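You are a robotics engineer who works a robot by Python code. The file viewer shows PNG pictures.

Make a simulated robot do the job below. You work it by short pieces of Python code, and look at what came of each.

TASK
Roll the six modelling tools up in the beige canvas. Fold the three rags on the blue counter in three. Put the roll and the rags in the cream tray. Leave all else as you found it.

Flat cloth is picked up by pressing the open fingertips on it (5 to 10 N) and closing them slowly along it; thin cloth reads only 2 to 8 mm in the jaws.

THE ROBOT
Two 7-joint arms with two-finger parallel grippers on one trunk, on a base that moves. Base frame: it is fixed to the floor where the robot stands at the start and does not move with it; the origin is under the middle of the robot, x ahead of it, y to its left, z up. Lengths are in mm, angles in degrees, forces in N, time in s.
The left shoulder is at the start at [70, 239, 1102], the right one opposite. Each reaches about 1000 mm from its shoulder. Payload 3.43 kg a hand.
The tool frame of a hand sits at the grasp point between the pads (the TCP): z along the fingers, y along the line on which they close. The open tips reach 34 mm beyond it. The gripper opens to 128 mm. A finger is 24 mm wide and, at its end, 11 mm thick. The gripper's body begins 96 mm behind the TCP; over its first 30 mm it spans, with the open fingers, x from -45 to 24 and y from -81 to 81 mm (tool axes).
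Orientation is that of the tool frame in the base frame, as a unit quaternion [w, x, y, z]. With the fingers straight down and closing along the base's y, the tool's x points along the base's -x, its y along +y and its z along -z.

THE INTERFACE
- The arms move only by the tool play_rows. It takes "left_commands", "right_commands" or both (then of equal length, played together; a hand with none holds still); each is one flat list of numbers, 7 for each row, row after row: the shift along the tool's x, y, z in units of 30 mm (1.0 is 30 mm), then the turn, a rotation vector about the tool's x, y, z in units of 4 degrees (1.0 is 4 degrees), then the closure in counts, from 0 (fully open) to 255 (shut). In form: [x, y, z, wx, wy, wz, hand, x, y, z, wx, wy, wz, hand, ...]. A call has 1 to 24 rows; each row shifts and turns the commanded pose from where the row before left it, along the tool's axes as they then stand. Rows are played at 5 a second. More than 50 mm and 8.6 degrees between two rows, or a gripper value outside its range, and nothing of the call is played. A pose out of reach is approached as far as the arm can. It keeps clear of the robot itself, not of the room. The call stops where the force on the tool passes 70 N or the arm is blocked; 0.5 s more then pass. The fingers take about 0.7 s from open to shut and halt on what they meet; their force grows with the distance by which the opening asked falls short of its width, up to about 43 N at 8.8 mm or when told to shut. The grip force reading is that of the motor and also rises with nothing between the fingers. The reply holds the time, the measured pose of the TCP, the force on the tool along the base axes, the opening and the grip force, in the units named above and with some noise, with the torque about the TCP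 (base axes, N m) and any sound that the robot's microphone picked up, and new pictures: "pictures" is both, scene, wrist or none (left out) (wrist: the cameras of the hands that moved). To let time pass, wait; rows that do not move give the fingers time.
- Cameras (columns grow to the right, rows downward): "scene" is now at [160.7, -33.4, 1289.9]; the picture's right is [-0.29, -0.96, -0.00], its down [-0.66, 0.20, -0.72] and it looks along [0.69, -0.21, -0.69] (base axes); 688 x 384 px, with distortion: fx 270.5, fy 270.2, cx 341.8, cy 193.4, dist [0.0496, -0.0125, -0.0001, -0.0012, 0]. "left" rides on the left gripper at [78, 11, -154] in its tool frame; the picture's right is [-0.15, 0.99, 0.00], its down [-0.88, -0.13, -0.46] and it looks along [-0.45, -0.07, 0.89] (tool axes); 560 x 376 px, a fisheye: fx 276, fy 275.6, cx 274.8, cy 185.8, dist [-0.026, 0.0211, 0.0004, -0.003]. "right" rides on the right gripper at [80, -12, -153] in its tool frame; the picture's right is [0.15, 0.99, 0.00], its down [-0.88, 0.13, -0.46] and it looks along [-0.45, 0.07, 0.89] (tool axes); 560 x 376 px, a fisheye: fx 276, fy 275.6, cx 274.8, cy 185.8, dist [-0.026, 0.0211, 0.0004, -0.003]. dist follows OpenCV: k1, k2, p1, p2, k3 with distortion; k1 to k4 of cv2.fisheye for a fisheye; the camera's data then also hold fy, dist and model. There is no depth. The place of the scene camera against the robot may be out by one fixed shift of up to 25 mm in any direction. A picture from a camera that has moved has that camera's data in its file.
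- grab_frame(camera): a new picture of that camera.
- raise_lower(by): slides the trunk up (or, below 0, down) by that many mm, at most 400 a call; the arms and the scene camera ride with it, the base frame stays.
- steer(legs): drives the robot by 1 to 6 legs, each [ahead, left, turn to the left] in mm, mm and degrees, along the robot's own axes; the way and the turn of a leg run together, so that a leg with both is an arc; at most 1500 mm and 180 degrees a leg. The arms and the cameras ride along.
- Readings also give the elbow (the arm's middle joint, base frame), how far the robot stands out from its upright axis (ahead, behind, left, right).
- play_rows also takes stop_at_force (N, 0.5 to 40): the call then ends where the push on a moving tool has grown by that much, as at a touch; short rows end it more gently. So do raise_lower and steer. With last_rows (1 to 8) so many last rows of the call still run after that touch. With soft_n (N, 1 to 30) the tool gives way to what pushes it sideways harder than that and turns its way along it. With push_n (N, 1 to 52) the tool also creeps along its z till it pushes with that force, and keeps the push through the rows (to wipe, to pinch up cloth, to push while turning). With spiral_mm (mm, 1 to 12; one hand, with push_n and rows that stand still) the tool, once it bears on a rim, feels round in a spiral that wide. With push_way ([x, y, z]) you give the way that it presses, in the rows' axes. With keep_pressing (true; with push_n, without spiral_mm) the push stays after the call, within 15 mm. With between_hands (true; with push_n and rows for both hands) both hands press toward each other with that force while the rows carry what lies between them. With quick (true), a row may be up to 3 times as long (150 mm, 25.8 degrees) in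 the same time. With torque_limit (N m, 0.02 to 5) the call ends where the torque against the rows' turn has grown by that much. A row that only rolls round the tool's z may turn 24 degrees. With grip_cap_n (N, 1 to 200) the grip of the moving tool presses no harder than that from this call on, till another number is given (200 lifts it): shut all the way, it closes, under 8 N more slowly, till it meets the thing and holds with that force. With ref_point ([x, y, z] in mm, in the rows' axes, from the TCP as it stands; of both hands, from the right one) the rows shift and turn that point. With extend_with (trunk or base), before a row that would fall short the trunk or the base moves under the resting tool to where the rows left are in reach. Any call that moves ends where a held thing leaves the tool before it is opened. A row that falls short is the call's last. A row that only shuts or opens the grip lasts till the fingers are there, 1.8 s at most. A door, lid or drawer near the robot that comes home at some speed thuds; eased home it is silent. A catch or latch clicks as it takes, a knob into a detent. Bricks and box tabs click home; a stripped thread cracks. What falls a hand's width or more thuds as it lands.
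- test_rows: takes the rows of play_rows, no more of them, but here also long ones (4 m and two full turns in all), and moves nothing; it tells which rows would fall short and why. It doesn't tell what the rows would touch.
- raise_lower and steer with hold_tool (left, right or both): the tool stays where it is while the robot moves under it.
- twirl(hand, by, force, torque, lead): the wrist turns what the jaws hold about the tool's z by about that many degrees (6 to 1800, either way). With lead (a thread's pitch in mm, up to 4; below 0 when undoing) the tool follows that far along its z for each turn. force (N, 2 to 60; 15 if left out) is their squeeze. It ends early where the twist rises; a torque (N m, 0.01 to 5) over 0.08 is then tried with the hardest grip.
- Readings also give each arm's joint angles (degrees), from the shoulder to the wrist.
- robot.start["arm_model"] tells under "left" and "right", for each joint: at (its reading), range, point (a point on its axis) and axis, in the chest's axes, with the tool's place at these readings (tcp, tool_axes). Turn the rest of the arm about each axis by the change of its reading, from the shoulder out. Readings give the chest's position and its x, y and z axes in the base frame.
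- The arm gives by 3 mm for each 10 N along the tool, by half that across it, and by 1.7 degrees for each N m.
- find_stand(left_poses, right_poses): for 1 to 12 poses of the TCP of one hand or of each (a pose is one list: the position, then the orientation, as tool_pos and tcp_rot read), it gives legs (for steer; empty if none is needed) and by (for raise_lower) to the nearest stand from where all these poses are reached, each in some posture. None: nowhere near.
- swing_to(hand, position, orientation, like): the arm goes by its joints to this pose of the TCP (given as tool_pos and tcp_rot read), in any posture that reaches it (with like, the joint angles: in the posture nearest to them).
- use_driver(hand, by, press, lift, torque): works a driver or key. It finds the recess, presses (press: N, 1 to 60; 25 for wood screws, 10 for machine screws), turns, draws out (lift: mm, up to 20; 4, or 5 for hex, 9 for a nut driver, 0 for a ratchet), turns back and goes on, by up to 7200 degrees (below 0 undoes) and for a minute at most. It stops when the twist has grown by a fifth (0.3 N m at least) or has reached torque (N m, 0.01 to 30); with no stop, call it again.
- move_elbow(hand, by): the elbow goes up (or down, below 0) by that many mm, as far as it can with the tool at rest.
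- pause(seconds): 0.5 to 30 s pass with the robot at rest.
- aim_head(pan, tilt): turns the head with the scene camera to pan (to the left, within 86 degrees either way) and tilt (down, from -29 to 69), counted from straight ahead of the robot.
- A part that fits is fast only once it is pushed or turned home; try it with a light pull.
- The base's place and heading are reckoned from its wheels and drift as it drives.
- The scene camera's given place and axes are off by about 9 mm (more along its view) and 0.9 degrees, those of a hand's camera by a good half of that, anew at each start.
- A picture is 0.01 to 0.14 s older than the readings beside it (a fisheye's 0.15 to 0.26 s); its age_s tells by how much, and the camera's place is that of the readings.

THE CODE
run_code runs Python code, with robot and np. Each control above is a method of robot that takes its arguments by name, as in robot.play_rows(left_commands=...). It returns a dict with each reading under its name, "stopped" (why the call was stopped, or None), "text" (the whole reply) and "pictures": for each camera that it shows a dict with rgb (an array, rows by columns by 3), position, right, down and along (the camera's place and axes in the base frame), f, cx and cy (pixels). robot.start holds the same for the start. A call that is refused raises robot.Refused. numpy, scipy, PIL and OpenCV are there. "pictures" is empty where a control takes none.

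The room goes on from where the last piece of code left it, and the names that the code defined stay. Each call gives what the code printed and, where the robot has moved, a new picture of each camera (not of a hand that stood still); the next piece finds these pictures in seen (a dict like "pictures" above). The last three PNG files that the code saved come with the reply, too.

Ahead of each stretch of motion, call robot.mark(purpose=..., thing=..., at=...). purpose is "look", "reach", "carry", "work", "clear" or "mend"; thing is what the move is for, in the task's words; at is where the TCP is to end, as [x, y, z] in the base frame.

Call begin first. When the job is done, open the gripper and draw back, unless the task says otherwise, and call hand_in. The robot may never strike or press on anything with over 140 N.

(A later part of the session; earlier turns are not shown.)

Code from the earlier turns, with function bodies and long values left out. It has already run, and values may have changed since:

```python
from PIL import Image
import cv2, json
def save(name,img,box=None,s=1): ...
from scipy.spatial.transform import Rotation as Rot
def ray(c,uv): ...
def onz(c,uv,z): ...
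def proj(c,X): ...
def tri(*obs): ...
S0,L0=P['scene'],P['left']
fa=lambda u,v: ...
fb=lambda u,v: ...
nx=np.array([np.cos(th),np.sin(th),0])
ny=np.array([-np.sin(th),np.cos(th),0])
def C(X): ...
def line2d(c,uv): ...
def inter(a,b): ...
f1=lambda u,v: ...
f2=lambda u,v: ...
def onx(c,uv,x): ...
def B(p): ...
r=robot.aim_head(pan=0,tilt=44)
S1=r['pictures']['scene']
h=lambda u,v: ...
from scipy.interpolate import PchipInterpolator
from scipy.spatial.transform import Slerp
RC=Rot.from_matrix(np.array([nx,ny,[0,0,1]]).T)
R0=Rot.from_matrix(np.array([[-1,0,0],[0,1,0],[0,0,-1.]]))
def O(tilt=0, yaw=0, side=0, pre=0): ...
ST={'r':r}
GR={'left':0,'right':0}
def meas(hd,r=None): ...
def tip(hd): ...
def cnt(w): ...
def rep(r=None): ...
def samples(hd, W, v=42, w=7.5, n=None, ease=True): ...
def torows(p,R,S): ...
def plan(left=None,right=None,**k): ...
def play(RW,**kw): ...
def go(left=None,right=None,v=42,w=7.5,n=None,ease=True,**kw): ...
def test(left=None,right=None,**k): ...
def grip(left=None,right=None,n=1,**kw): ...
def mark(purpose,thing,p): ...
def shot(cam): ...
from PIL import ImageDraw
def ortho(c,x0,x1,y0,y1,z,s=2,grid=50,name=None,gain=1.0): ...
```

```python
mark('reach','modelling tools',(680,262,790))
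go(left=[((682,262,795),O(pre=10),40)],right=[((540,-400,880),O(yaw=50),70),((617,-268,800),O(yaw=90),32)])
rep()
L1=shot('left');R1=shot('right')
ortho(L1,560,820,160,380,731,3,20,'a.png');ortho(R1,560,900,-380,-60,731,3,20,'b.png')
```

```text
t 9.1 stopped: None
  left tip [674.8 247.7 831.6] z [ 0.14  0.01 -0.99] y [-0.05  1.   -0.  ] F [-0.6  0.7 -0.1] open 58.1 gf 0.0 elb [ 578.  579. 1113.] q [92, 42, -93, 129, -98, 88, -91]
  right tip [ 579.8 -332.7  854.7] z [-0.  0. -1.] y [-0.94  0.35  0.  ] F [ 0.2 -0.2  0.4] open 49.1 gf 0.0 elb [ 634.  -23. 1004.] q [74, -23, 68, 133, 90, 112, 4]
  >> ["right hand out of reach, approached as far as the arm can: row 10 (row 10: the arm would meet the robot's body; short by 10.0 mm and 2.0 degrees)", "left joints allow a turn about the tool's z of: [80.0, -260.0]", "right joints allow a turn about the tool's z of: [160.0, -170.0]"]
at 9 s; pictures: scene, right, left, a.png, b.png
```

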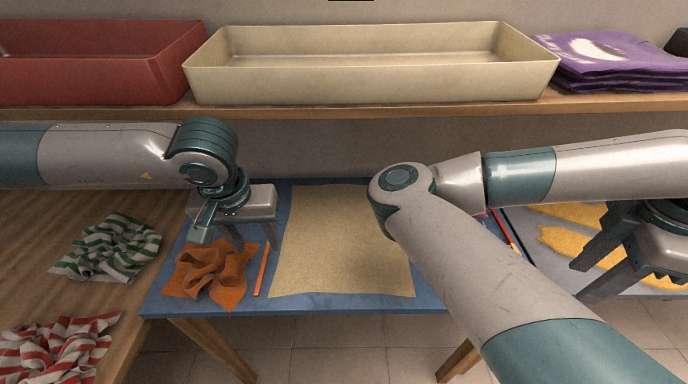

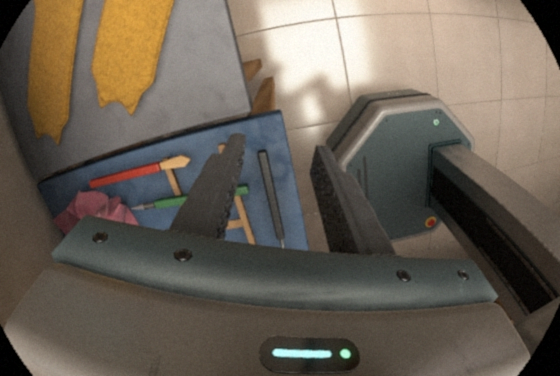

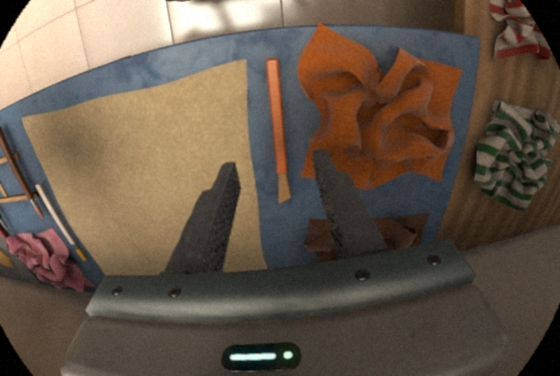

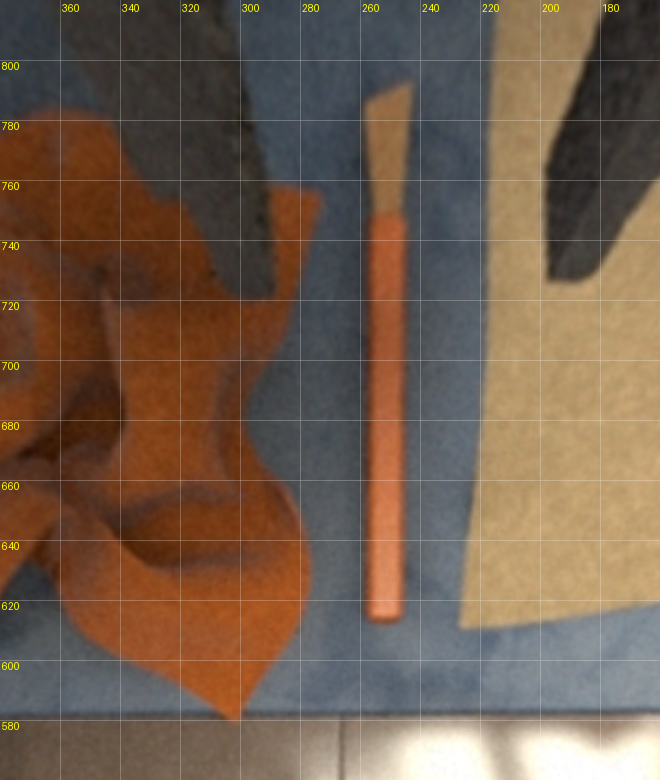

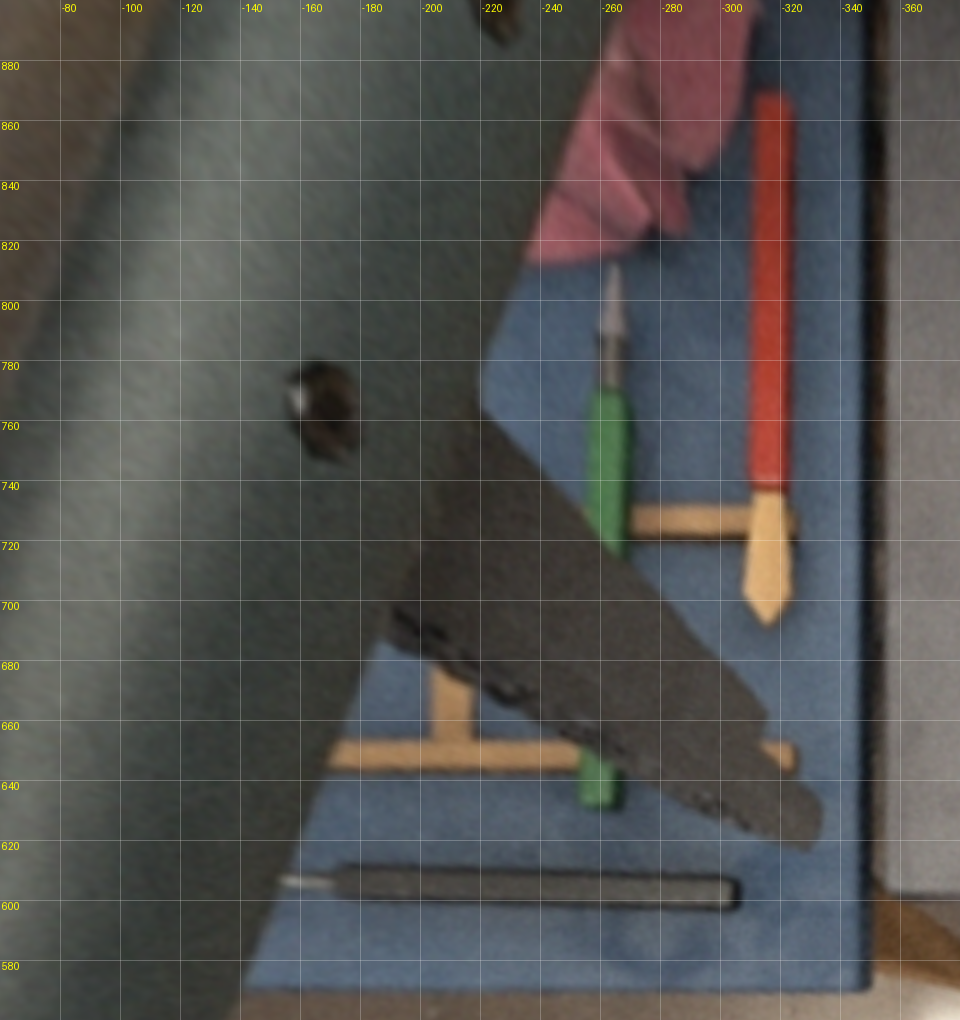

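```python
S2=seen['scene']
save('a.png',L1['rgb'],(0,0,560,300),2.7);save('b.png',R1['rgb'],(20,90,380,280),4)
save('c.png',S1['rgb'],(130,165,570,325),3.5)
AM=robot.start['arm_model']
def fk(hd,q,r=None):
    r=r or ST['r']; m=AM[hd]; R=np.eye(3); t=np.zeros(3); pts=[]
    for i in range(7):
        p=np.array(m['point'][i]); a=np.array(m['axis'][i]); pts.append(R@p+t)
        Ri=Rot.from_rotvec(a/np.linalg.norm(a)*np.radians(q[i]-m['at'][i])).as_matrix()
        t=R@(p-Ri@p)+t; R=R@Ri
    pts.append(R@np.array(m['tcp'])+t); Rt=R@np.array(m['tool_axes']).T
    A=np.array(r['chest axes']).T; o=np.array(r['chest position']); M=RC.inv().as_matrix()
    return (np.array(pts)@A.T+o)@M.T, Rot.from_matrix(M@A@Rt)
for hd in ('left','right'):
    p,R=fk(hd,ST['r'][hd+'_joint angles']); print(p.round(0)); print(meas(hd)[0],np.degrees((R*meas(hd)[1].inv()).magnitude()))
from scipy.optimize import least_squares
def ik(hd,tp,R,q0,ez=None,r=None):
    m=AM[hd]; lo,hi=np.array(m['range']).T; P_=np.array(tp,float)-R.apply([0,0,34])
    def f(q):
        p,Q=fk(hd,q,r); e=[p[7]-P_,np.degrees((Q*R.inv()).as_rotvec())*5,(q-np.array(q0))*0.02]
        if ez is not None: e.append([(p[3,2]-ez)*0.1])
        return np.concatenate(e)
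    s=least_squares(f,np.clip(q0,lo+1,hi-1),bounds=(lo,hi)); p,Q=fk(hd,s.x,r)
    return s.x.round(0),round(np.linalg.norm(s.fun[:6]),1),p[3].round(0),p[5].round(0)
for q0 in ([92,42,-93,129,-98,88,-91],[92,42,93,129,98,88,91],[92,60,-90,129,-90,88,0],[60,40,-45,110,-45,60,0],[100,40,-100,110,-100,90,90]):
    print(ik('right',(610,-240,830),O(yaw=90),q0,1070))
```

```text
[[ 240.  239. 1102.]
 [ 239.  316. 1102.]
 [ 334.  402. 1105.]
 [ 577.  581. 1112.]
 [ 617.  476. 1109.]
 [ 633.  248. 1101.]
 [ 641.  248. 1047.]
 [ 666.  249.  867.]]
[670.120614   247.52697367 865.3       ] 0.3291844131643022
[[ 240.  -87. 1103.]
 [ 240. -163. 1103.]
 [ 353. -112. 1071.]
 [ 633.  -22. 1004.]
 [ 636. -127. 1044.]
 [ 576. -331. 1127.]
 [ 576. -331. 1072.]
 [ 576. -331.  891.]]
[ 579.83664637 -332.72725095  888.7       ] 0.23948962777581087
(array([ 129.,   45., -147.,  143., -104.,   58., -172.]), np.float64(71.8), array([ 503., -451., 1283.]), array([ 553., -187., 1077.]))
(array([130., -23., 143., 132.,  79.,  43.,   4.]), np.float64(3.6), array([ 564.,  -13., 1341.]), array([ 611., -243., 1098.]))
(array([ 79.,  65., -77., 132., -91.,  95., 157.]), np.float64(0.0), array([ 450., -536., 1070.]), array([ 610., -240., 1100.]))
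(array([ 79.,  65., -77., 132., -91.,  95., 157.]), np.float64(0.0), array([ 450., -536., 1070.]), array([ 610., -240., 1100.]))
(array([ 79.,  65., -77., 132., -91.,  95., 157.]), np.float64(0.0), array([ 450., -536., 1071.]), array([ 610., -240., 1100.]))
at 9 s; pictures: a.png, b.png, c.png
```

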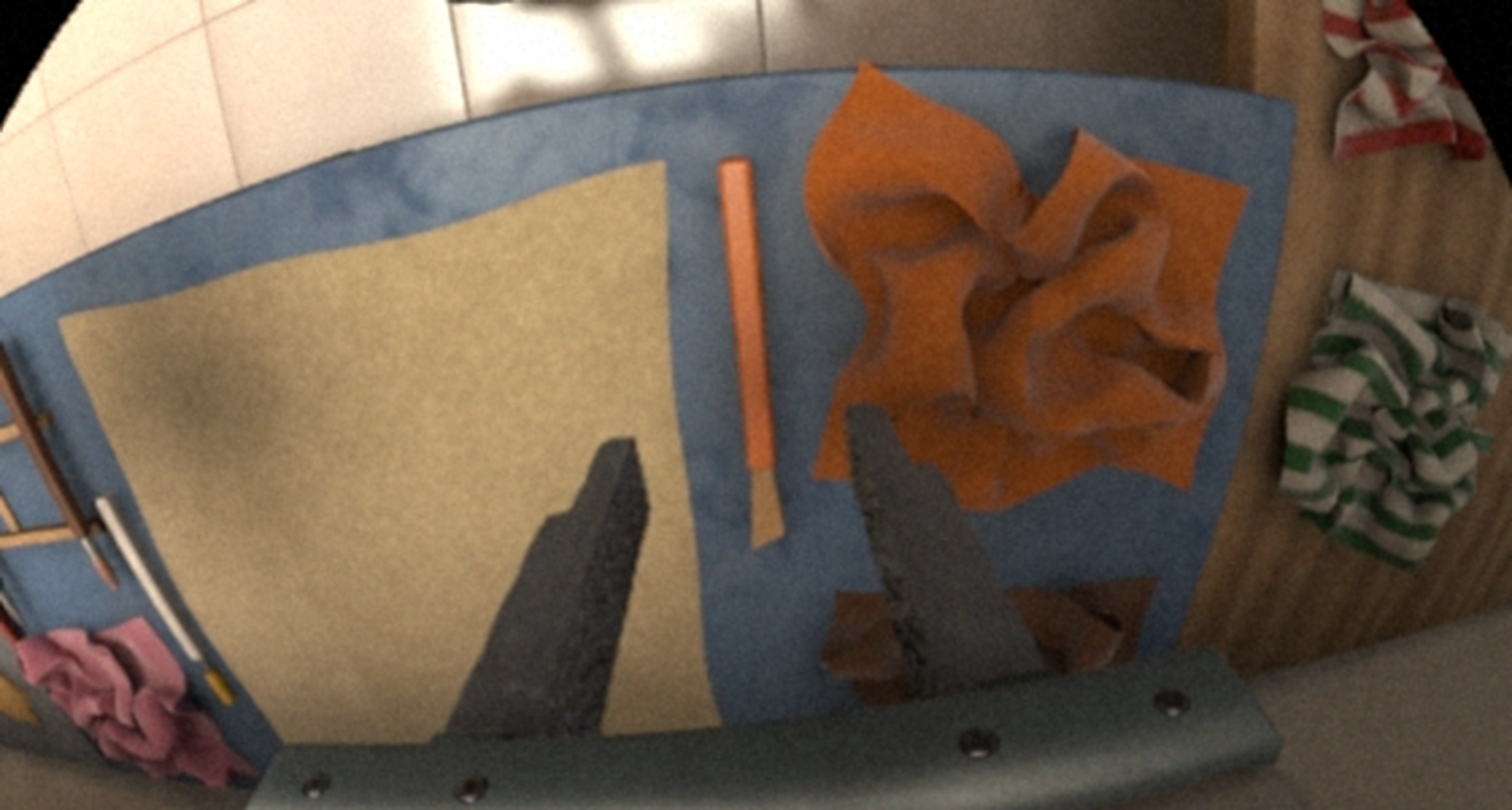

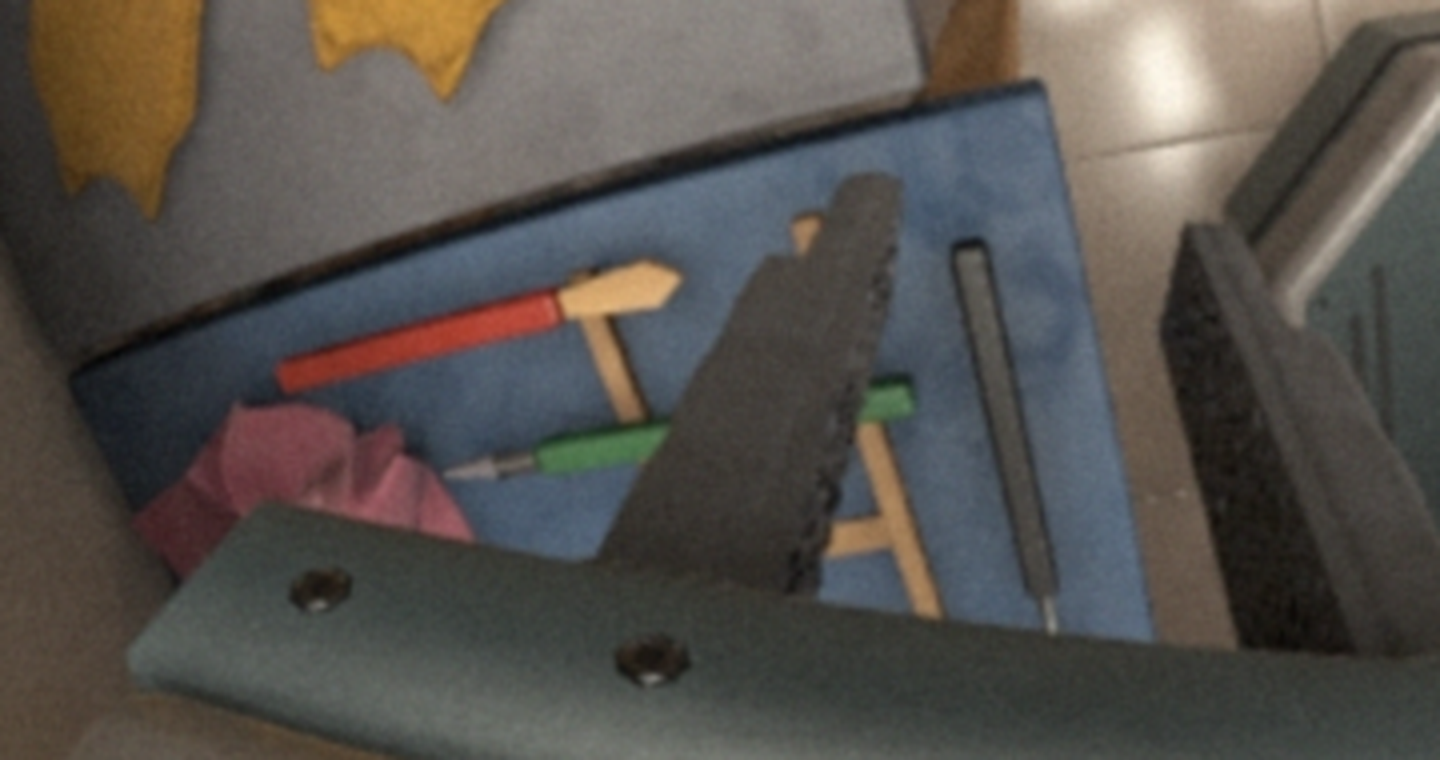

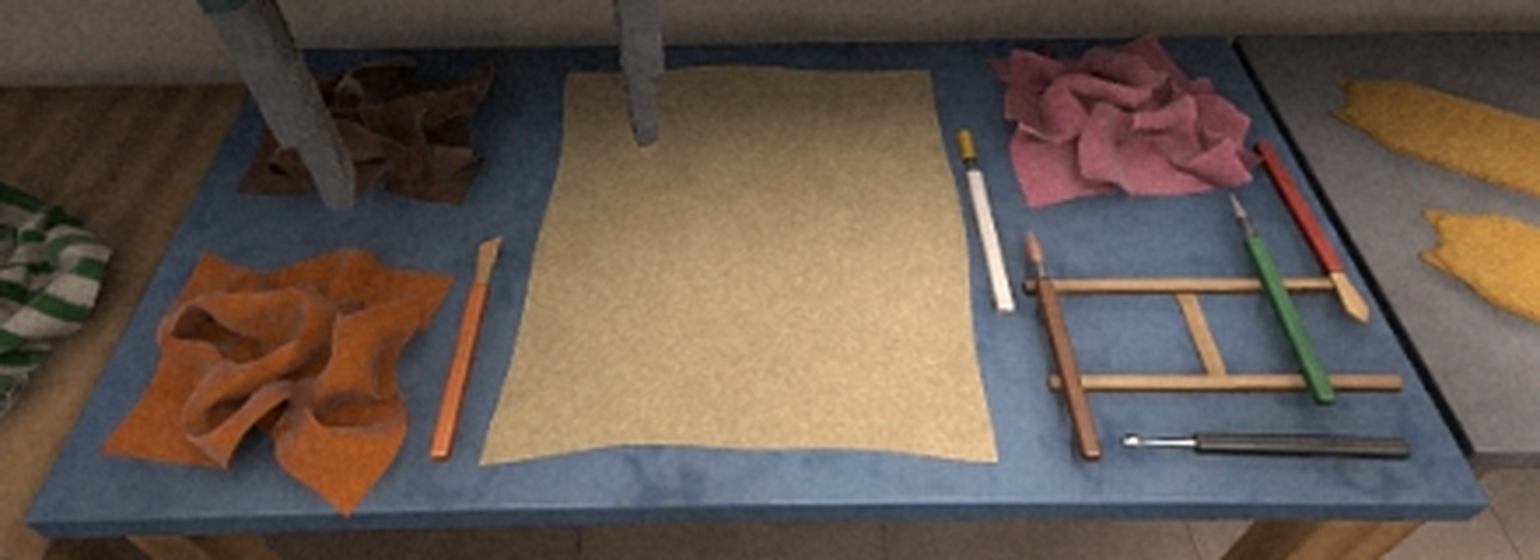

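```python
def mk(x0,y0,s): return lambda u,v:(x0+(u+.5)/s-.5,y0+(v+.5)/s-.5)
gL,gR,gS=mk(0,0,2.7),mk(20,90,4),mk(130,165,3.5)
VIEW={'S0':(S0,'scene',fa,0),'L0':(L0,'left',fb,0),'S1':(S1,'scene',gS,1),'L1':(L1,'left',gL,1),'R1':(R1,'right',gR,1)}
OBS={'cNL*':dict(S1=(481,464),L1=(665,160),L0=(927,153),S0=(488,457)),'cNR*':dict(S1=(998,462),L1=(58,319),L0=(351,118),S0=(975,443)),
'cFL*':dict(S1=(567,73),L0=(828,688),S0=(580,134)),'tNL*':dict(S1=(27,522),L1=(1295,101),L0=(1355,203),S0=(57,508)),
'tNR*':dict(S1=(1486,505),R1=(1043,87),L0=(55,115),S0=(1412,468)),'tFR*':dict(S1=(1230,38),R1=(73,382),S0=(1243,98),L0=(143,600)),
'o1':dict(S1=(348,517),L1=(865,60),L0=(1073,122),S0=(360,497)),'o2*':dict(S1=(454,276),L1=(812,478),L0=(968,410),S0=(463,307)),
'o3*':dict(S1=(102,452),L1=(1250,189),L0=(1310,260),S0=(125,449)),'o4':dict(S1=(205,252),L1=(1190,490)),
'redtip':dict(S1=(1366,322),R1=(684,281),L0=(72,272),S0=(1324,325)),'redend':dict(S1=(1262,145),R1=(279,376)),
'grtip':dict(S1=(1233,194),R1=(443,475),L0=(133,410)),'grend':dict(S1=(1325,399),R1=(912,399),L0=(104,189)),
'blkend':dict(S1=(1408,445),R1=(970,249)),'blkh':dict(S1=(1197,441),R1=(1043,592),L0=(195,146)),
'whend':dict(S1=(1005,305),L1=(103,498),L0=(316,291)),'whtip':dict(S1=(964,130),L1=(229,704),L0=(348,532)),
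'orend':dict(S1=(440,455),L1=(735,162),L0=(972,166)),'ortip':dict(S1=(502,237),L1=(752,548),L0=(906,459)),
'brtip':dict(S1=(1031,232),L1=(115,588),L0=(286,388)),'brend':dict(S1=(1091,453),L0=(266,121),S0=(1055,431)),'pNL':dict(S1=(1030,207),L1=(142,617),L0=(291,423))}
def corr(c,e,drift=None):
    R=np.array([c['right'],c['down'],c['along']]).T; d=dict(c)
    pos=np.array(c['position'])+R@e[:3]; R=R@Rot.from_rotvec(np.radians(e[3:6])).as_matrix()
    if drift is not None:
        D=Rot.from_euler('z',drift[2],degrees=True).as_matrix(); pos=D@pos+[drift[0],drift[1],0]; R=D@R
    d['position']=pos; d['right'],d['down'],d['along']=R.T; return d
def toolpt(r,hd,v):
    p,R=meas(hd,r); return RC.apply(p+R.apply(v))
rA=ST['r']; rS1=r
KNOWN=[('S1',toolpt(rS1,'left',[0,-69.5,34]),(648,144),1.5),('S1',toolpt(rS1,'left',[0,69.5,34]),(343,208),1.5),
('L1',toolpt(rA,'left',[12,-29,34]),(634,438),2),('L1',toolpt(rA,'left',[-12,-29,34]),(650,508),2),('L1',toolpt(rA,'left',[12,29,34]),(847,407),2),
('R1',toolpt(rA,'right',[12,24.5,34]),(1187,226),2),('R1',toolpt(rA,'right',[-12,24.5,34]),(1160,325),2),('R1',toolpt(rA,'right',[12,-24.5,34]),(903,180),2)]
names=list(OBS); ZT=[None]
def unpack(x): return {'scene':x[0:6],'left':x[6:12],'right':x[12:18]},x[18:21],x[21],x[22:].reshape(-1,3)
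def res(x):
    E,dr,zt,X=unpack(x); cams={k:corr(c,E[n],dr if t==0 else None) for k,(c,n,f,t) in VIEW.items()}; o=[]
    for k in VIEW:
        ix=[i for i,nm in enumerate(names) if k in OBS[nm]]
        o+=list(((proj(cams[k],X[ix])-np.array([VIEW[k][2](*OBS[names[i]][k]) for i in ix]))/0.7).ravel())
    for i,nm in enumerate(names):
        if nm.endswith('*'): o.append((X[i,2]-zt-(0 if nm[0]=='t' else 1.5))/1.5)
    for k,Xk,uv,sg in KNOWN: o+=list((proj(cams[k],Xk)[0]-VIEW[k][2](*uv))/sg)
    o+=list(E['scene']/[10,10,12,.7,.7,.7])+list(E['left']/[3,3,4,.4,.4,.4])+list(E['right']/[3,3,4,.4,.4,.4])+list(dr/[4,4,.4])
    if ZT[0]: o.append((zt-ZT[0])/.5)
    return np.array(o)
X0=np.array([onz(S1,gS(*OBS[n]['S1']),735) for n in names])
sol=least_squares(res,np.r_[np.zeros(21),735,X0.ravel()])
E,dr,zt,X=unpack(sol.x); print(sol.cost,len(sol.fun),{k:v.round(2) for k,v in E.items()},dr.round(2),zt)
for n,x in zip(names,X): print(n,C(x))
for k,Xk,uv,sg in KNOWN: print(k,(proj(corr(VIEW[k][0],E[VIEW[k][1]]),Xk)[0]-VIEW[k][2](*uv)).round(1))
```

```text
45.32838808033377 195 {'scene': array([  1.12, -29.67,   1.27,  -1.27,  -0.1 ,   0.67]), 'left': array([ 1.16, -2.76, -7.63,  0.31, -0.5 , -0.03]), 'right': array([-2.04,  7.26,  4.31, -0.44, -0.31,  0.21])} [ 0.61 -0.1  -0.09] 759.66060426404
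cNL* [599.2 229.2 760.7]
cNR* [597.  -74.6 761.5]
cFL* [931.7 221.3 761.1]
tNL* [573.1 474.8 759.6]
tNR* [ 575.  -342.6  757.5]
tFR* [ 962.7 -343.7  760.6]
o1 [570.5 297.6 762.2]
o2* [729.4 271.1 762.1]
o3* [611.9 452.3 761.7]
o4 [741.  437.1 779.2]
redtip [ 680.3 -318.2  773.6]
redend [ 840.4 -320.7  765.3]
grtip [ 783.7 -276.   773.8]
grend [ 627.9 -270.2  774.8]
blkend [ 602.5 -307.6  770.1]
blkh [ 607.3 -190.2  766.1]
whend [694.8 -96.9 769. ]
whtip [852.2 -96.9 770.3]
orend [602.  252.1 765.8]
ortip [760.  243.3 765.4]
brtip [ 751.9 -125.2  774.5]
brend [ 595.2 -124.   775.4]
pNL [ 782.1 -133.1  764.1]
S1 [-1.2 -3.5]
S1 [ 0.5 -4.1]
L1 [ 1.2 -2.3]
L1 [ 1.6 -0.5]
L1 [-1.6 -1.6]
R1 [-0.9 -2.1]
R1 [-0.4  3.1]
R1 [1.9 0.1]
at 9 s; pictures: none, as the robot has not moved
```

```python
def cal(c,n): return corr(c,E[n])
def shot(cam): return cal(robot.grab_frame(camera=cam)['pictures'][cam],cam)
S0c=corr(S0,E['scene'],dr); S1c=cal(S1,'scene')
for k,a,b in [('rimNR',f2(1157,84),h(1118,118)),('rimFR',f2(1068,13),h(997,41)),('botNR',f2(1128,186),h(1075,197)),('rimNL',f2(296,106),h(363,134))]:
    X_,e=tri((S0c,a),(S1c,b)); print(k,C(X_),e)
print('top',inter(line2d(S1c,h(850,208)),line2d(S0c,f2(900,200))))
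print('bot',inter(line2d(S1c,h(850,230)),line2d(S0c,f2(900,231))))
def shifted(dx,dz=0):
    r2=dict(ST['r']); r2['chest position']=list(np.array(r2['chest position'])+dx*nx+[0,0,dz]); return r2
qR=[79,65,-77,132,-91,95,157]; qL=[92,42,-93,129,-98,88,-91]
for dx in (0,-90):
    r2=shifted(dx); print('dx',dx)
    for nm,tp,R in [('blk',(605,-250,762),O(yaw=90)),('roll+50',(690,10,770),O(50,90)),('roll0',(690,10,770),O(0,90)),('roll-45',(690,10,770),O(-45,90)),('pinch',(615,-30,760),O(20,0)),('far',(930,-150,760),O(35,0))]:
        print(nm,ik('right',tp,R,qR,1030,r2))
```

```text
rimNR [ 767.5 -237.9 1159. ] [0.2, 0.2]
rimFR [ 981.2 -239.8 1155.8] [0.6, 0.6]
botNR [ 769.2 -238.9 1099.2] [1.0, 1.0]
rimNL [ 779.   306.1 1151.4] [1.5, 1.5]
top (array([ 783.,  -68., 1088.]), array([ 783.,  -85., 1088.]))
bot (array([ 790.,  -75., 1064.]), array([ 790.,  -88., 1064.]))
dx 0
blk (array([  67.,   66.,  -75.,  132., -101.,   91.,  155.]), np.float64(0.0), array([ 432., -541., 1030.]), array([ 605., -250., 1032.]))
roll+50 (array([  53.,   25.,  -76.,  139., -164.,  115.,  172.]), np.float64(38.8), array([ 564., -314.,  865.]), array([511.,   1., 977.]))
roll0 (array([  69.,   25.,  -73.,  112., -105.,  104.,  172.]), np.float64(3.6), array([ 618., -313.,  966.]), array([ 693.,    9., 1040.]))
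roll-45 (array([ 80.,  14., -96.,  66., -59., 106., 145.]), np.float64(0.0), array([ 657., -234., 1029.]), array([881.,  10., 961.]))
pinch (array([ 80.,  31., -98., 142.,  56., -96., 111.]), np.float64(0.0), array([ 618., -354., 1031.]), array([ 523.,  -30., 1014.]))
far (array([ 105.,   32., -147.,   82.,  -31.,    8.,  172.]), np.float64(128.6), array([ 606., -376., 1176.]), array([ 836., -268.,  953.]))
dx -90
blk (array([  71.,   58.,  -77.,  116., -100.,   91.,  146.]), np.float64(0.0), array([ 391., -512., 1030.]), array([ 605., -250., 1032.]))
roll+50 (array([  58.,   27.,  -79.,  127., -164.,  101.,  172.]), np.float64(17.7), array([ 490., -326.,  897.]), array([496.,   6., 959.]))
roll0 (array([  79.,   23.,  -84.,   95., -100.,   93.,  161.]), np.float64(0.0), array([ 551., -298., 1030.]), array([ 690.,   10., 1040.]))
roll-45 (array([  84.,   -5., -121.,   21.,  -45.,  115.,  116.]), np.float64(0.4), array([ 570.,  -96., 1041.]), array([881.,  10., 961.]))
pinch (array([ 79.,  33., -93., 127.,  57., -90.,  95.]), np.float64(0.0), array([ 521., -368., 1031.]), array([ 523.,  -30., 1014.]))
far (array([ 101.,   22., -147.,   62.,  -28.,   18.,  172.]), np.float64(98.2), array([ 551., -310., 1153.]), array([ 824., -241.,  966.]))
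at 9 s; pictures: none, as the robot has not moved
```

```python
def swing(hd,tp,R,like):
    p=RC.apply(np.array(tp,float)-R.apply([0,0,34])); q=(RC*R).as_quat()
    r=robot.swing_to(hand=hd,position=[float(x) for x in p],orientation=[float(q[3]),float(q[0]),float(q[1]),float(q[2])],like=[float(x) for x in like]); ST['r']=r; return r
s=ik('right',(604,-240,845),O(yaw=-90),[75,65,-77,132,-95,92,-25],1060); print(s)
mark('reach','modelling tools',(604,-240,845))
try:
    swing('right',(604,-240,845),O(yaw=-90),s[0]); rep()
except robot.Refused as e: print('refused',e)
```

```text
(array([ 75.,  64., -70., 133., -90.,  99., -22.]), np.float64(0.0), array([ 449., -536., 1060.]), array([ 604., -240., 1115.]))
refused it found no way there; nothing moved
at 9 s; pictures: scene
```

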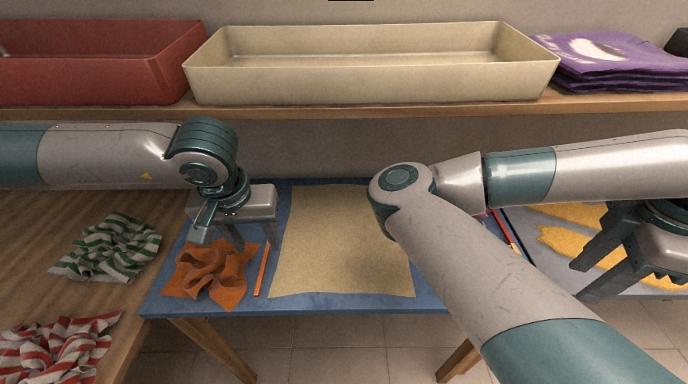

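```python
def sdbox(p,lo,hi):
    d=np.maximum(np.array(lo)-p,p-np.array(hi)); return np.linalg.norm(np.maximum(d,0),axis=-1)+np.minimum(d.max(-1),0)
def spheres(hd,q,r=None):
    p,R=fk(hd,q,r); S=[];rad=[]
    for a,b,rr in ((p[2],p[3],62),(p[3],p[5],55)):
        for t in np.linspace(0,1,5): S.append(a+(b-a)*t); rad.append(rr)
    S.append(p[5]);rad.append(62)
    for v,rr in (([0,0,-160],50),([-10,55,-110],38),([-10,-55,-110],38),([78,0,-154],32),([0,25,15],20),([0,-25,15],20)): S.append(p[7]+R.apply(v)); rad.append(rr)
    return np.array(S),np.array(rad),p,R
def clear(hd,q,r=None):
    S,rad,p,R=spheres(hd,q,r)
    tb=(sdbox(S,[573,-1500,690],[975,1500,785])-rad).min(); sh=(sdbox(S,[770,-1500,1064],[1000,1500,1160])-rad).min(); wl=(975-S[:,0]-rad).min()
    body=(sdbox(S[2:],[50,-60,300],[300,210,1400])-rad[2:]).min()
    return tb,sh,wl,body,p
qa=np.array(ST['r']['right_joint angles']); qb=np.array(s[0])
def leg(a,b):
    ts=np.linspace(0,1,7); out=[clear('right',a+(b-a)*t) for t in ts]; T=np.array([o[4][7] for o in out])
    u=T[-1]-T[0]; k=np.clip((T-T[0])@u/(u@u+1e-6),0,1); dev=np.linalg.norm(T-T[0]-k[:,None]*u,axis=1).max()
    sink=min(T[0,2],T[-1,2])-T[:,2].min()
    return dev,sink,np.array([o[:4] for o in out]).min(0),np.linalg.norm(np.diff(T,axis=0),axis=1).sum()
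lo,hi=np.array(AM['right']['range']).T
def cost(m):
    c=0
    for a,b in ((qa,m),(m,qb)):
        dev,sink,cl,ln=leg(a,b)
        c+=ln*0.3+np.abs(a-b).max()*0.5+max(0,dev-130)*5+max(0,sink-20)*10+np.maximum(0,[40,60,60,30]-cl).sum()*10
    return c
from scipy.optimize import minimize
import time
best=[]
for m0 in ([75,70,0,30,0,100,-10],[20,15,0,125,0,50,-10],[50,45,0,70,0,100,-10]):
    t0=time.time(); o=minimize(cost,m0,method='Powell',bounds=list(zip(lo+3,hi-3)),options=dict(maxfev=500,xtol=1,ftol=1e-2))
    p,R=fk('right',o.x); print(round(o.fun),o.x.round(0),p[7].round(0),R.apply([0,0,1]).round(2),'elb',p[3].round(0),leg(qa,o.x),leg(o.x,qb),time.time()-t0); best.append((o.fun,o.x))
```

```text
707 [ 47. 105. -24.  48.   2. 111. -11.] [ 463. -640. 1334.] [0.5  0.87 0.01] elb [ 186. -580. 1194.] (np.float64(104.2789139557817), np.float64(0.0), array([ 71.5200964 ,  83.28935594, 263.93333649, 131.34577097]), np.float64(743.7137524114581)) (np.float64(73.52355897156733), np.float64(0.0), array([ 55.4460338 ,  42.21364589, 247.21364589, 275.98186165]), np.float64(651.4867753260958)) 0.9859142303466797
866 [ 36.  29.  14. 138.   8. 101.  66.] [ 322. -247. 1108.] [-0.94  0.3  -0.17] elb [ 484. -375.  821.] (np.float64(130.0894200674446), np.float64(0.0), array([ -0.79419883,  87.33328181, 276.52162037, 131.34577097]), np.float64(467.59694907258717)) (np.float64(133.5636207733678), np.float64(0.0), array([ 33.49519032,  96.47934037, 276.02430837,  80.92878673]), np.float64(479.66044584840233)) 0.9590868949890137
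611 [ 61.  76.  15.  85.  -0. 111.  12.] [ 369. -436. 1361.] [-0.27  0.95 -0.17] elb [ 336. -581. 1086.] (np.float64(156.18654138065244), np.float64(0.0), array([ 71.5200964 ,  78.87633344, 260.39660112, 131.34577097]), np.float64(659.9519864411856)) (np.float64(102.22832320833896), np.float64(0.0), array([ 55.4460338 ,  61.09604353, 263.53554291, 275.98186165]), np.float64(623.605877974255)) 0.9560813903808594
at 9 s; pictures: none, as the robot has not moved
```

```python
from scipy.optimize import differential_evolution
s2=ik('right',(604,-240,845),O(yaw=90),[75,65,-77,132,85,-92,-25],1060); print(s2)
def cost(m,qb):
    c=0
    for a,b in ((qa,m),(m,qb)):
        dev,sink,cl,ln=leg(a,b)
        c+=ln*0.3+np.abs(a-b).max()*0.7+np.abs(a-b).sum()*0.1+max(0,dev-170)*5+max(0,sink-30)*10+np.maximum(0,[35,50,60,30]-cl).sum()*10
    return c
RES={}
for nm,qb_ in (('unfl',np.array(s[0])),('flip',np.array(s2[0]))):
    print(nm,'direct',leg(qa,qb_))
    bd=list(zip(lo+3,hi-3)); bd[6]=(-20,0)
    o=differential_evolution(cost,bd,args=(qb_,),popsize=10,maxiter=90,seed=1,polish=False,tol=1e-3)
    p,R=fk('right',o.x); print(round(o.fun),o.x.round(0),p[7].round(0),R.apply([0,0,1]).round(2),'elb',p[3].round(0),leg(qa,o.x),leg(o.x,qb_)); RES[nm]=o.x
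```

```text
(array([ 75.,  64., -70., 133.,  90., -99., -22.]), np.float64(0.0), array([ 450., -536., 1060.]), array([ 604., -240., 1115.]))
unfl direct (np.float64(383.7472914965666), np.float64(0.0), array([ 55.4460338 ,  59.46050047, 255.63951471, 100.59753707]), np.float64(964.9951702869712))
418 [ 53.  52. -13. 141. -33. 112.  -6.] [ 418. -191. 1021.] [-0.48  0.34 -0.81] elb [ 475. -494.  964.] (np.float64(169.91102358555605), np.float64(0.0), array([ 71.5200964 ,  86.70620946, 265.34657929, 125.20434694]), np.float64(546.7913934195187)) (np.float64(39.54856190045237), np.float64(0.0), array([ 55.4460338 ,  96.47934037, 276.02430837, 142.36653358]), np.float64(258.5043388451863))
flip direct (np.float64(685.784380888977), np.float64(0.0), array([ 55.43635141,  52.99318505, 255.63951471, 131.34577097]), np.float64(1895.2145834093376))
873 [-45.  12.  84. 105. 128. -78. -16.] [ 299. -556.  848.] [ 0.98  0.18 -0.1 ] elb [ -46. -287.  807.] (np.float64(168.8887225123607), np.float64(29.022620682715228), array([ 21.30361424,  87.33328181, 279.85493798,  32.1648705 ]), np.float64(632.9287540899085)) (np.float64(127.29291874956776), np.float64(14.169498362113586), array([ 34.98073439,  61.57548563, 244.09811514, 117.15243867]), np.float64(728.9839443582266))
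at 9 s; pictures: none, as the robot has not moved
```

```python
bd=list(zip(lo+3,hi-3)); bd[6]=(-20,0); bd[3]=(60,130); bd[5]=(0,110); bd[0]=(20,100); bd[1]=(10,110); bd[2]=(-60,40); bd[4]=(-80,60)
o=differential_evolution(cost,bd,args=(np.array(s[0]),),popsize=8,maxiter=50,seed=1,polish=False,tol=1e-3)
p,R=fk('right',o.x); print(round(o.fun),o.x.round(0),p[7].round(0),R.apply([0,0,1]).round(2),'elb',p[3].round(0),leg(qa,o.x),leg(o.x,np.array(s[0])))
mark('reach','modelling tools',(604,-240,845))
try:
    swing('right',p[7]+R.apply([0,0,34]),R,o.x); rep()
    swing('right',(604,-240,845),O(yaw=-90),s[0]); rep()
except robot.Refused as e: print('refused',e)
```

```text
430 [ 40.  45.   1. 130. -18. 110.  -9.] [ 417. -205. 1070.] [-0.71  0.54 -0.44] elb [ 458. -468.  892.] (np.float64(169.23000338424316), np.float64(0.0), array([ 35.06780702,  87.33328181, 271.50757536, 131.34577097]), np.float64(526.0576524191192)) (np.float64(66.55775482498673), np.float64(0.0), array([ 55.4460338 ,  96.47934037, 276.02430837, 148.11703476]), np.float64(312.71677930474374))
t 15.0 stopped: None
  left tip [674.8 246.6 831.9] z [ 0.14  0.01 -0.99] y [-0.05  1.    0.  ] F [-1.9 -0.4 -0.5] open 58.1 gf 0.0 elb [ 578.  579. 1113.] q [92, 42, -93, 128, -98, 88, -91]
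  right tip [ 393.3 -187.3 1055.4] z [-0.71  0.55 -0.44] y [ 0.7   0.6  -0.39] F [-0.1  0.1 -0.2] open 49.1 gf 0.1 elb [ 382. -565. 1033.] q [54, 71, -32, 131, -18, 98, -41]
t 17.6 stopped: None
  left tip [674.8 246.7 831.9] z [ 0.14  0.01 -0.99] y [-0.05  1.    0.  ] F [-1.5 -0.3 -0.3] open 58.1 gf 0.1 elb [ 578.  579. 1112.] q [92, 42, -93, 128, -98, 88, -91]
  right tip [ 603.6 -239.7  845.3] z [-0.  0. -1.] y [ 1. -0. -0.] F [-0.2  0.6  0.4] open 49.1 gf 0.1 elb [ 451. -538. 1059.] q [76, 64, -69, 134, -89, 100, -21]
at 18 s; pictures: scene, right
```

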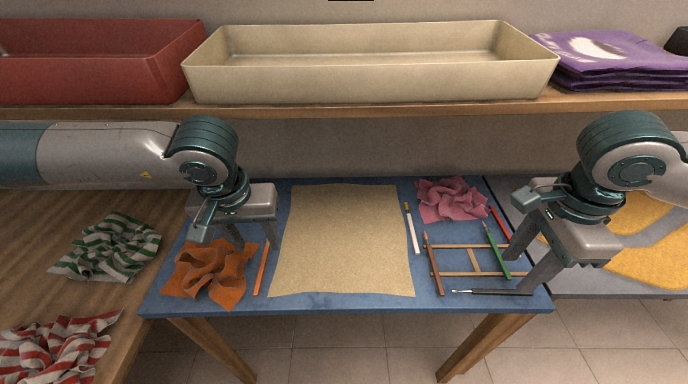

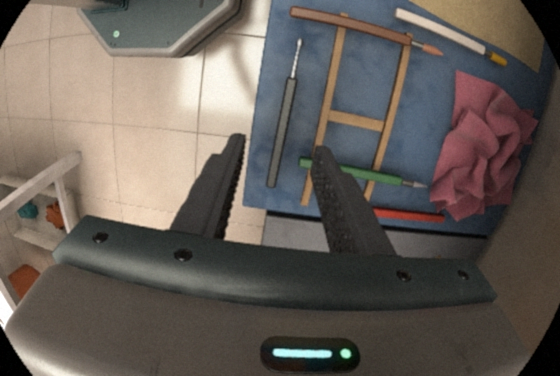

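```python
R2=robot.grab_frame(camera='right')['pictures']['right']; rB=ST['r']
save('a.png',R2['rgb'],(220,0,560,240),4)
ortho(cal(R2,'right'),560,960,-360,-40,768,3,20,'b.png')
```

```text
at 18 s; pictures: a.png, b.png
```

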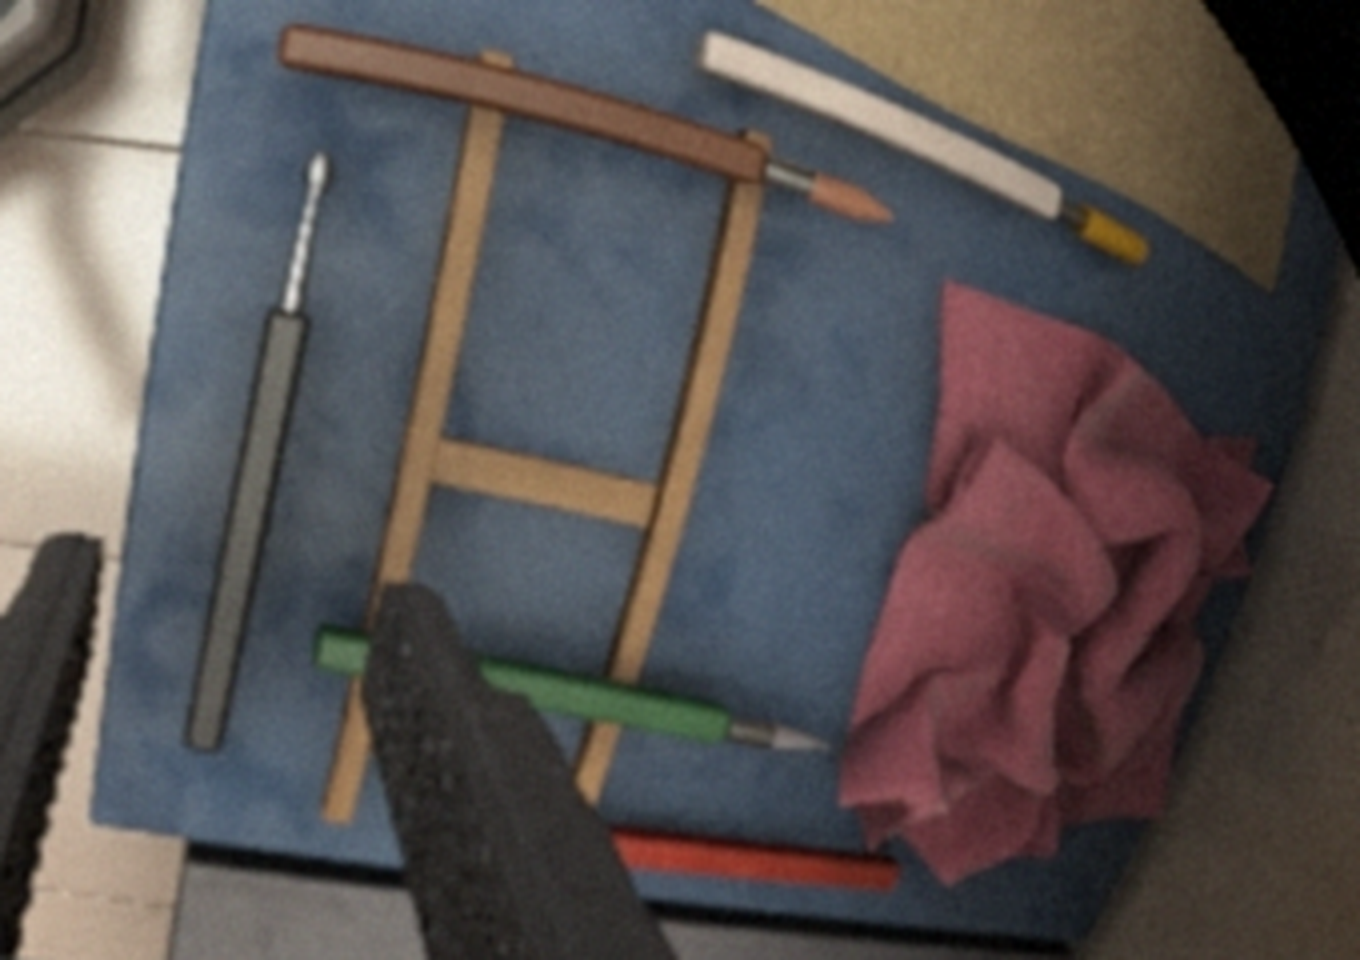

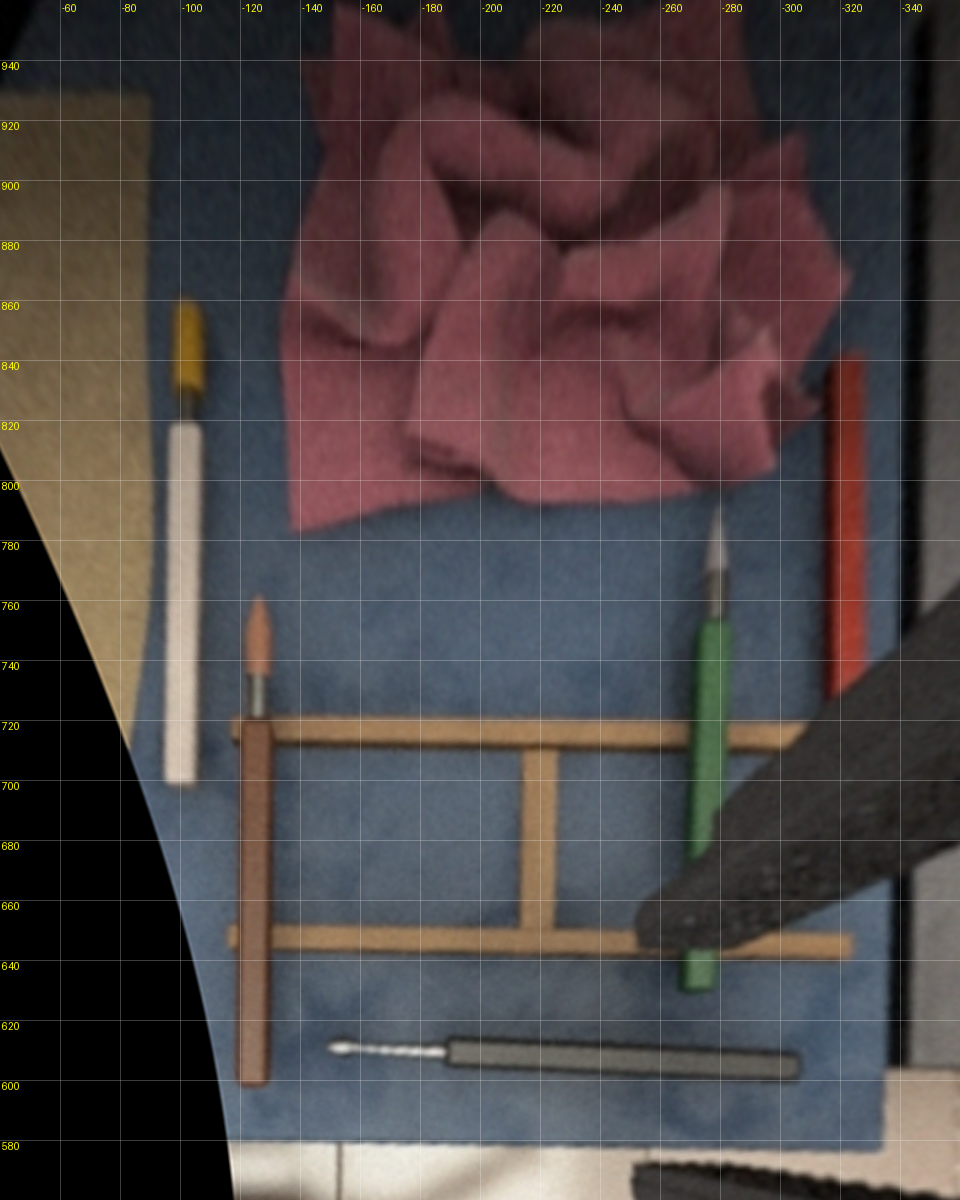

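```python
mark('reach','modelling tools',(667,249,762))
go(left=[((668,249,800),O(yaw=-2),30),((667,249,776),None,28)],right=[((606,-241,805),O(yaw=-92),30),((606,-241,778),None,28)])
rep()
go(left=[((667,249,750),)],right=[((606,-241,752),)],v=2.5,ease=False,stop_at_force=4)
rep()
```

```text
t 19.1 stopped: None
  left tip [667.  248.8 776. ] z [ 0. -0. -1.] y [ 0.04  1.   -0.  ] F [-1.2  0.3  0.9] open 28.9 gf 0.0 elb [ 579.  576. 1082.] q [87, 42, -96, 123, -96, 84, -101]
  right tip [ 606.4 -240.9  777.2] z [ 0. -0. -1.] y [ 1.   -0.03  0.  ] F [0.3 0.2 0.6] open 28.9 gf 0.0 elb [ 443. -538. 1029.] q [68, 64, -73, 133, -99, 94, -21]
  >> ["left joints allow a turn about the tool's z of: [70.0, -270.0]", "right joints allow a turn about the tool's z of: [190.0, -150.0]"]
STOP stopped in row 9 (left hand): the force on the tool changed by as much as was asked; the commanded pose now lies on the row's line, as far along as the tool got
t 21.3 stopped: stopped in row 9 (left hand): the force on the tool changed by as much as was asked; the commanded pose now lies on the row's line, as far along as the tool got
  left tip [666.8 249.2 761.2] z [-0. -0. -1.] y [ 0.04  1.   -0.  ] F [-1.4  0.4  1.5] open 28.9 gf 0.0 elb [ 578.  576. 1072.] q [86, 42, -96, 122, -98, 84, -101]
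  right tip [ 606.2 -240.4  762.2] z [-0. -0. -1.] y [ 1.   -0.03 -0.  ] F [ 0.1  0.1 -0.2] open 28.9 gf 0.1 elb [ 442. -537. 1022.] q [66, 64, -74, 133, -101, 93, -21]
  >> ["left joints allow a turn about the tool's z of: [70.0, -270.0]", "right joints allow a turn about the tool's z of: [190.0, -150.0]", "stopped in row 9 (left hand): the force on the tool changed by as much as was asked; the commanded pose now lies on the row's line, as far along as the tool got"]
at 21 s; pictures: scene, right, left
```

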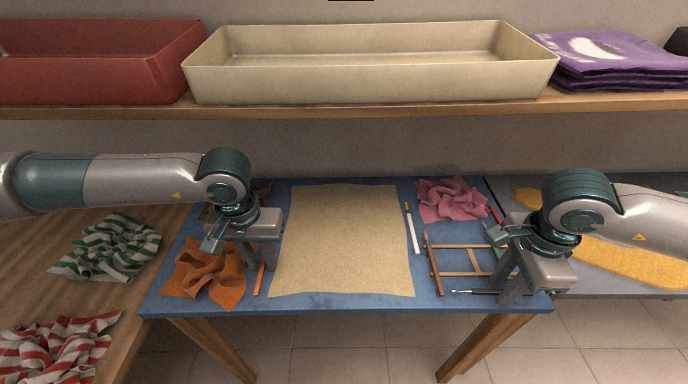

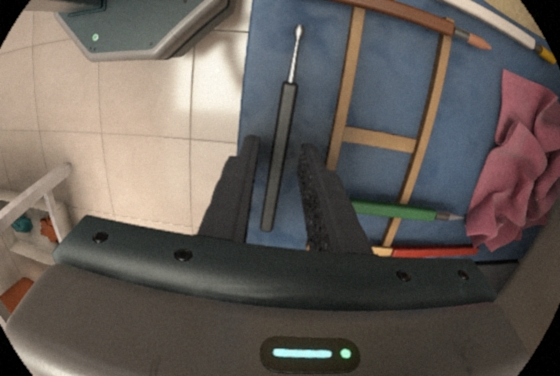

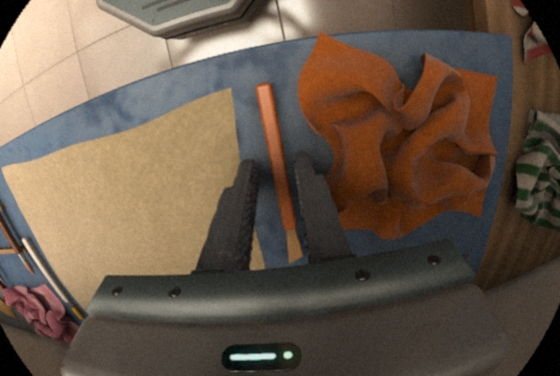

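```python
ZT=761
grip(0,0,grip_cap_n=20); rep()
mark('carry','modelling tools',(727,70,768))
go(left=[((668,245,787),O(1,2)),((715,110,795),O(9,70)),((727,71,783),O(10,88)),((727,70,768),None,None,10)])
rep()
```

```text
t 23.0 stopped: None
  left tip [667.6 249.6 761. ] z [ 0. -0. -1.] y [ 0.04  1.   -0.  ] F [-0.9  0.1  0.2] open 10.1 gf 22.9 elb [ 578.  576. 1072.] q [86, 42, -96, 122, -98, 84, -101]
  right tip [ 606.4 -241.2  762.8] z [-0. -0. -1.] y [ 1.   -0.03 -0.  ] F [0.  0.  0.3] open 10.1 gf 21.9 elb [ 442. -537. 1022.] q [66, 64, -73, 132, -101, 93, -22]
  >> ["left joints allow a turn about the tool's z of: [70.0, -270.0]", "right joints allow a turn about the tool's z of: [190.0, -150.0]"]
t 26.4 stopped: None
  left tip [726.8  69.8 769. ] z [ 0.17 -0.01 -0.99] y [-0.98  0.03 -0.17] F [-0.4  0.8  0.6] open 10.1 gf 23.1 elb [ 655.  410. 1045.] q [82, 17, -91, 109, -108, 89, 0]
  right tip [ 606.3 -241.2  762.7] z [-0. -0. -1.] y [ 1.   -0.03 -0.  ] F [0.5 0.  0.5] open 10.1 gf 22.9 elb [ 442. -537. 1023.] q [66, 64, -74, 133, -101, 93, -22]
  >> ["left joints allow a turn about the tool's z of: [170.0, -180.0]"]
at 26 s; pictures: scene, right, left
```

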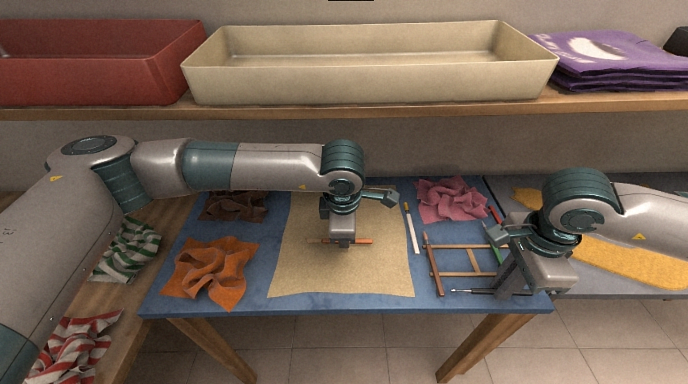

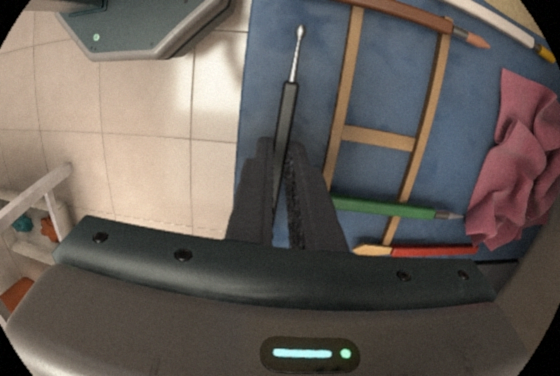

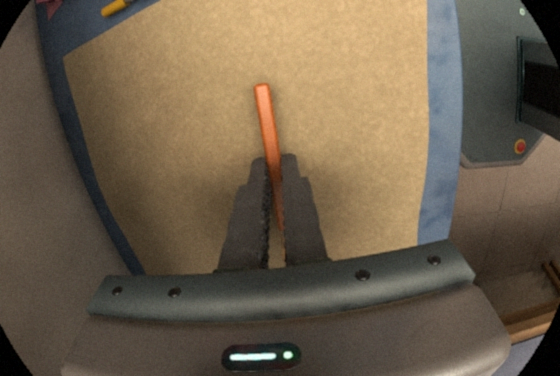

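```python
mark('clear','modelling tools',(630,320,810))
grip(left=19)
mark('carry','modelling tools',(715,70,785))
go(left=[((724,75,795),None,20),((690,190,812),O(4,90),30),((630,320,812),O(0,90),40)],
   right=[((607,-238,795),None),((660,-90,808),O(5,-92)),((714,70,790),O(10,-90))])
rep()
Rw=shot('right'); ortho(Rw,660,800,-40,200,768,4,20,'a.png')
```

```text
t 30.6 stopped: None
  left tip [630.2 319.8 812.3] z [-0. -0. -1.] y [-1.  0.  0.] F [-0.8  0.1  0.1] open 40.2 gf 0.1 elb [ 518.  639. 1075.] q [84, 54, -86, 131, -93, 92, -13]
  right tip [714.2  70.1 790.2] z [ 0.18 -0.   -0.98] y [ 0.98 -0.    0.18] F [0.  0.3 0.3] open 10.1 gf 21.2 elb [ 649. -265. 1016.] q [78, 18, -82, 112, -110, 99, 2]
  >> ["left joints allow a turn about the tool's z of: [160.0, -180.0]", "right joints allow a turn about the tool's z of: [180.0, -180.0]"]
at 31 s; pictures: scene, right, left, a.png
```

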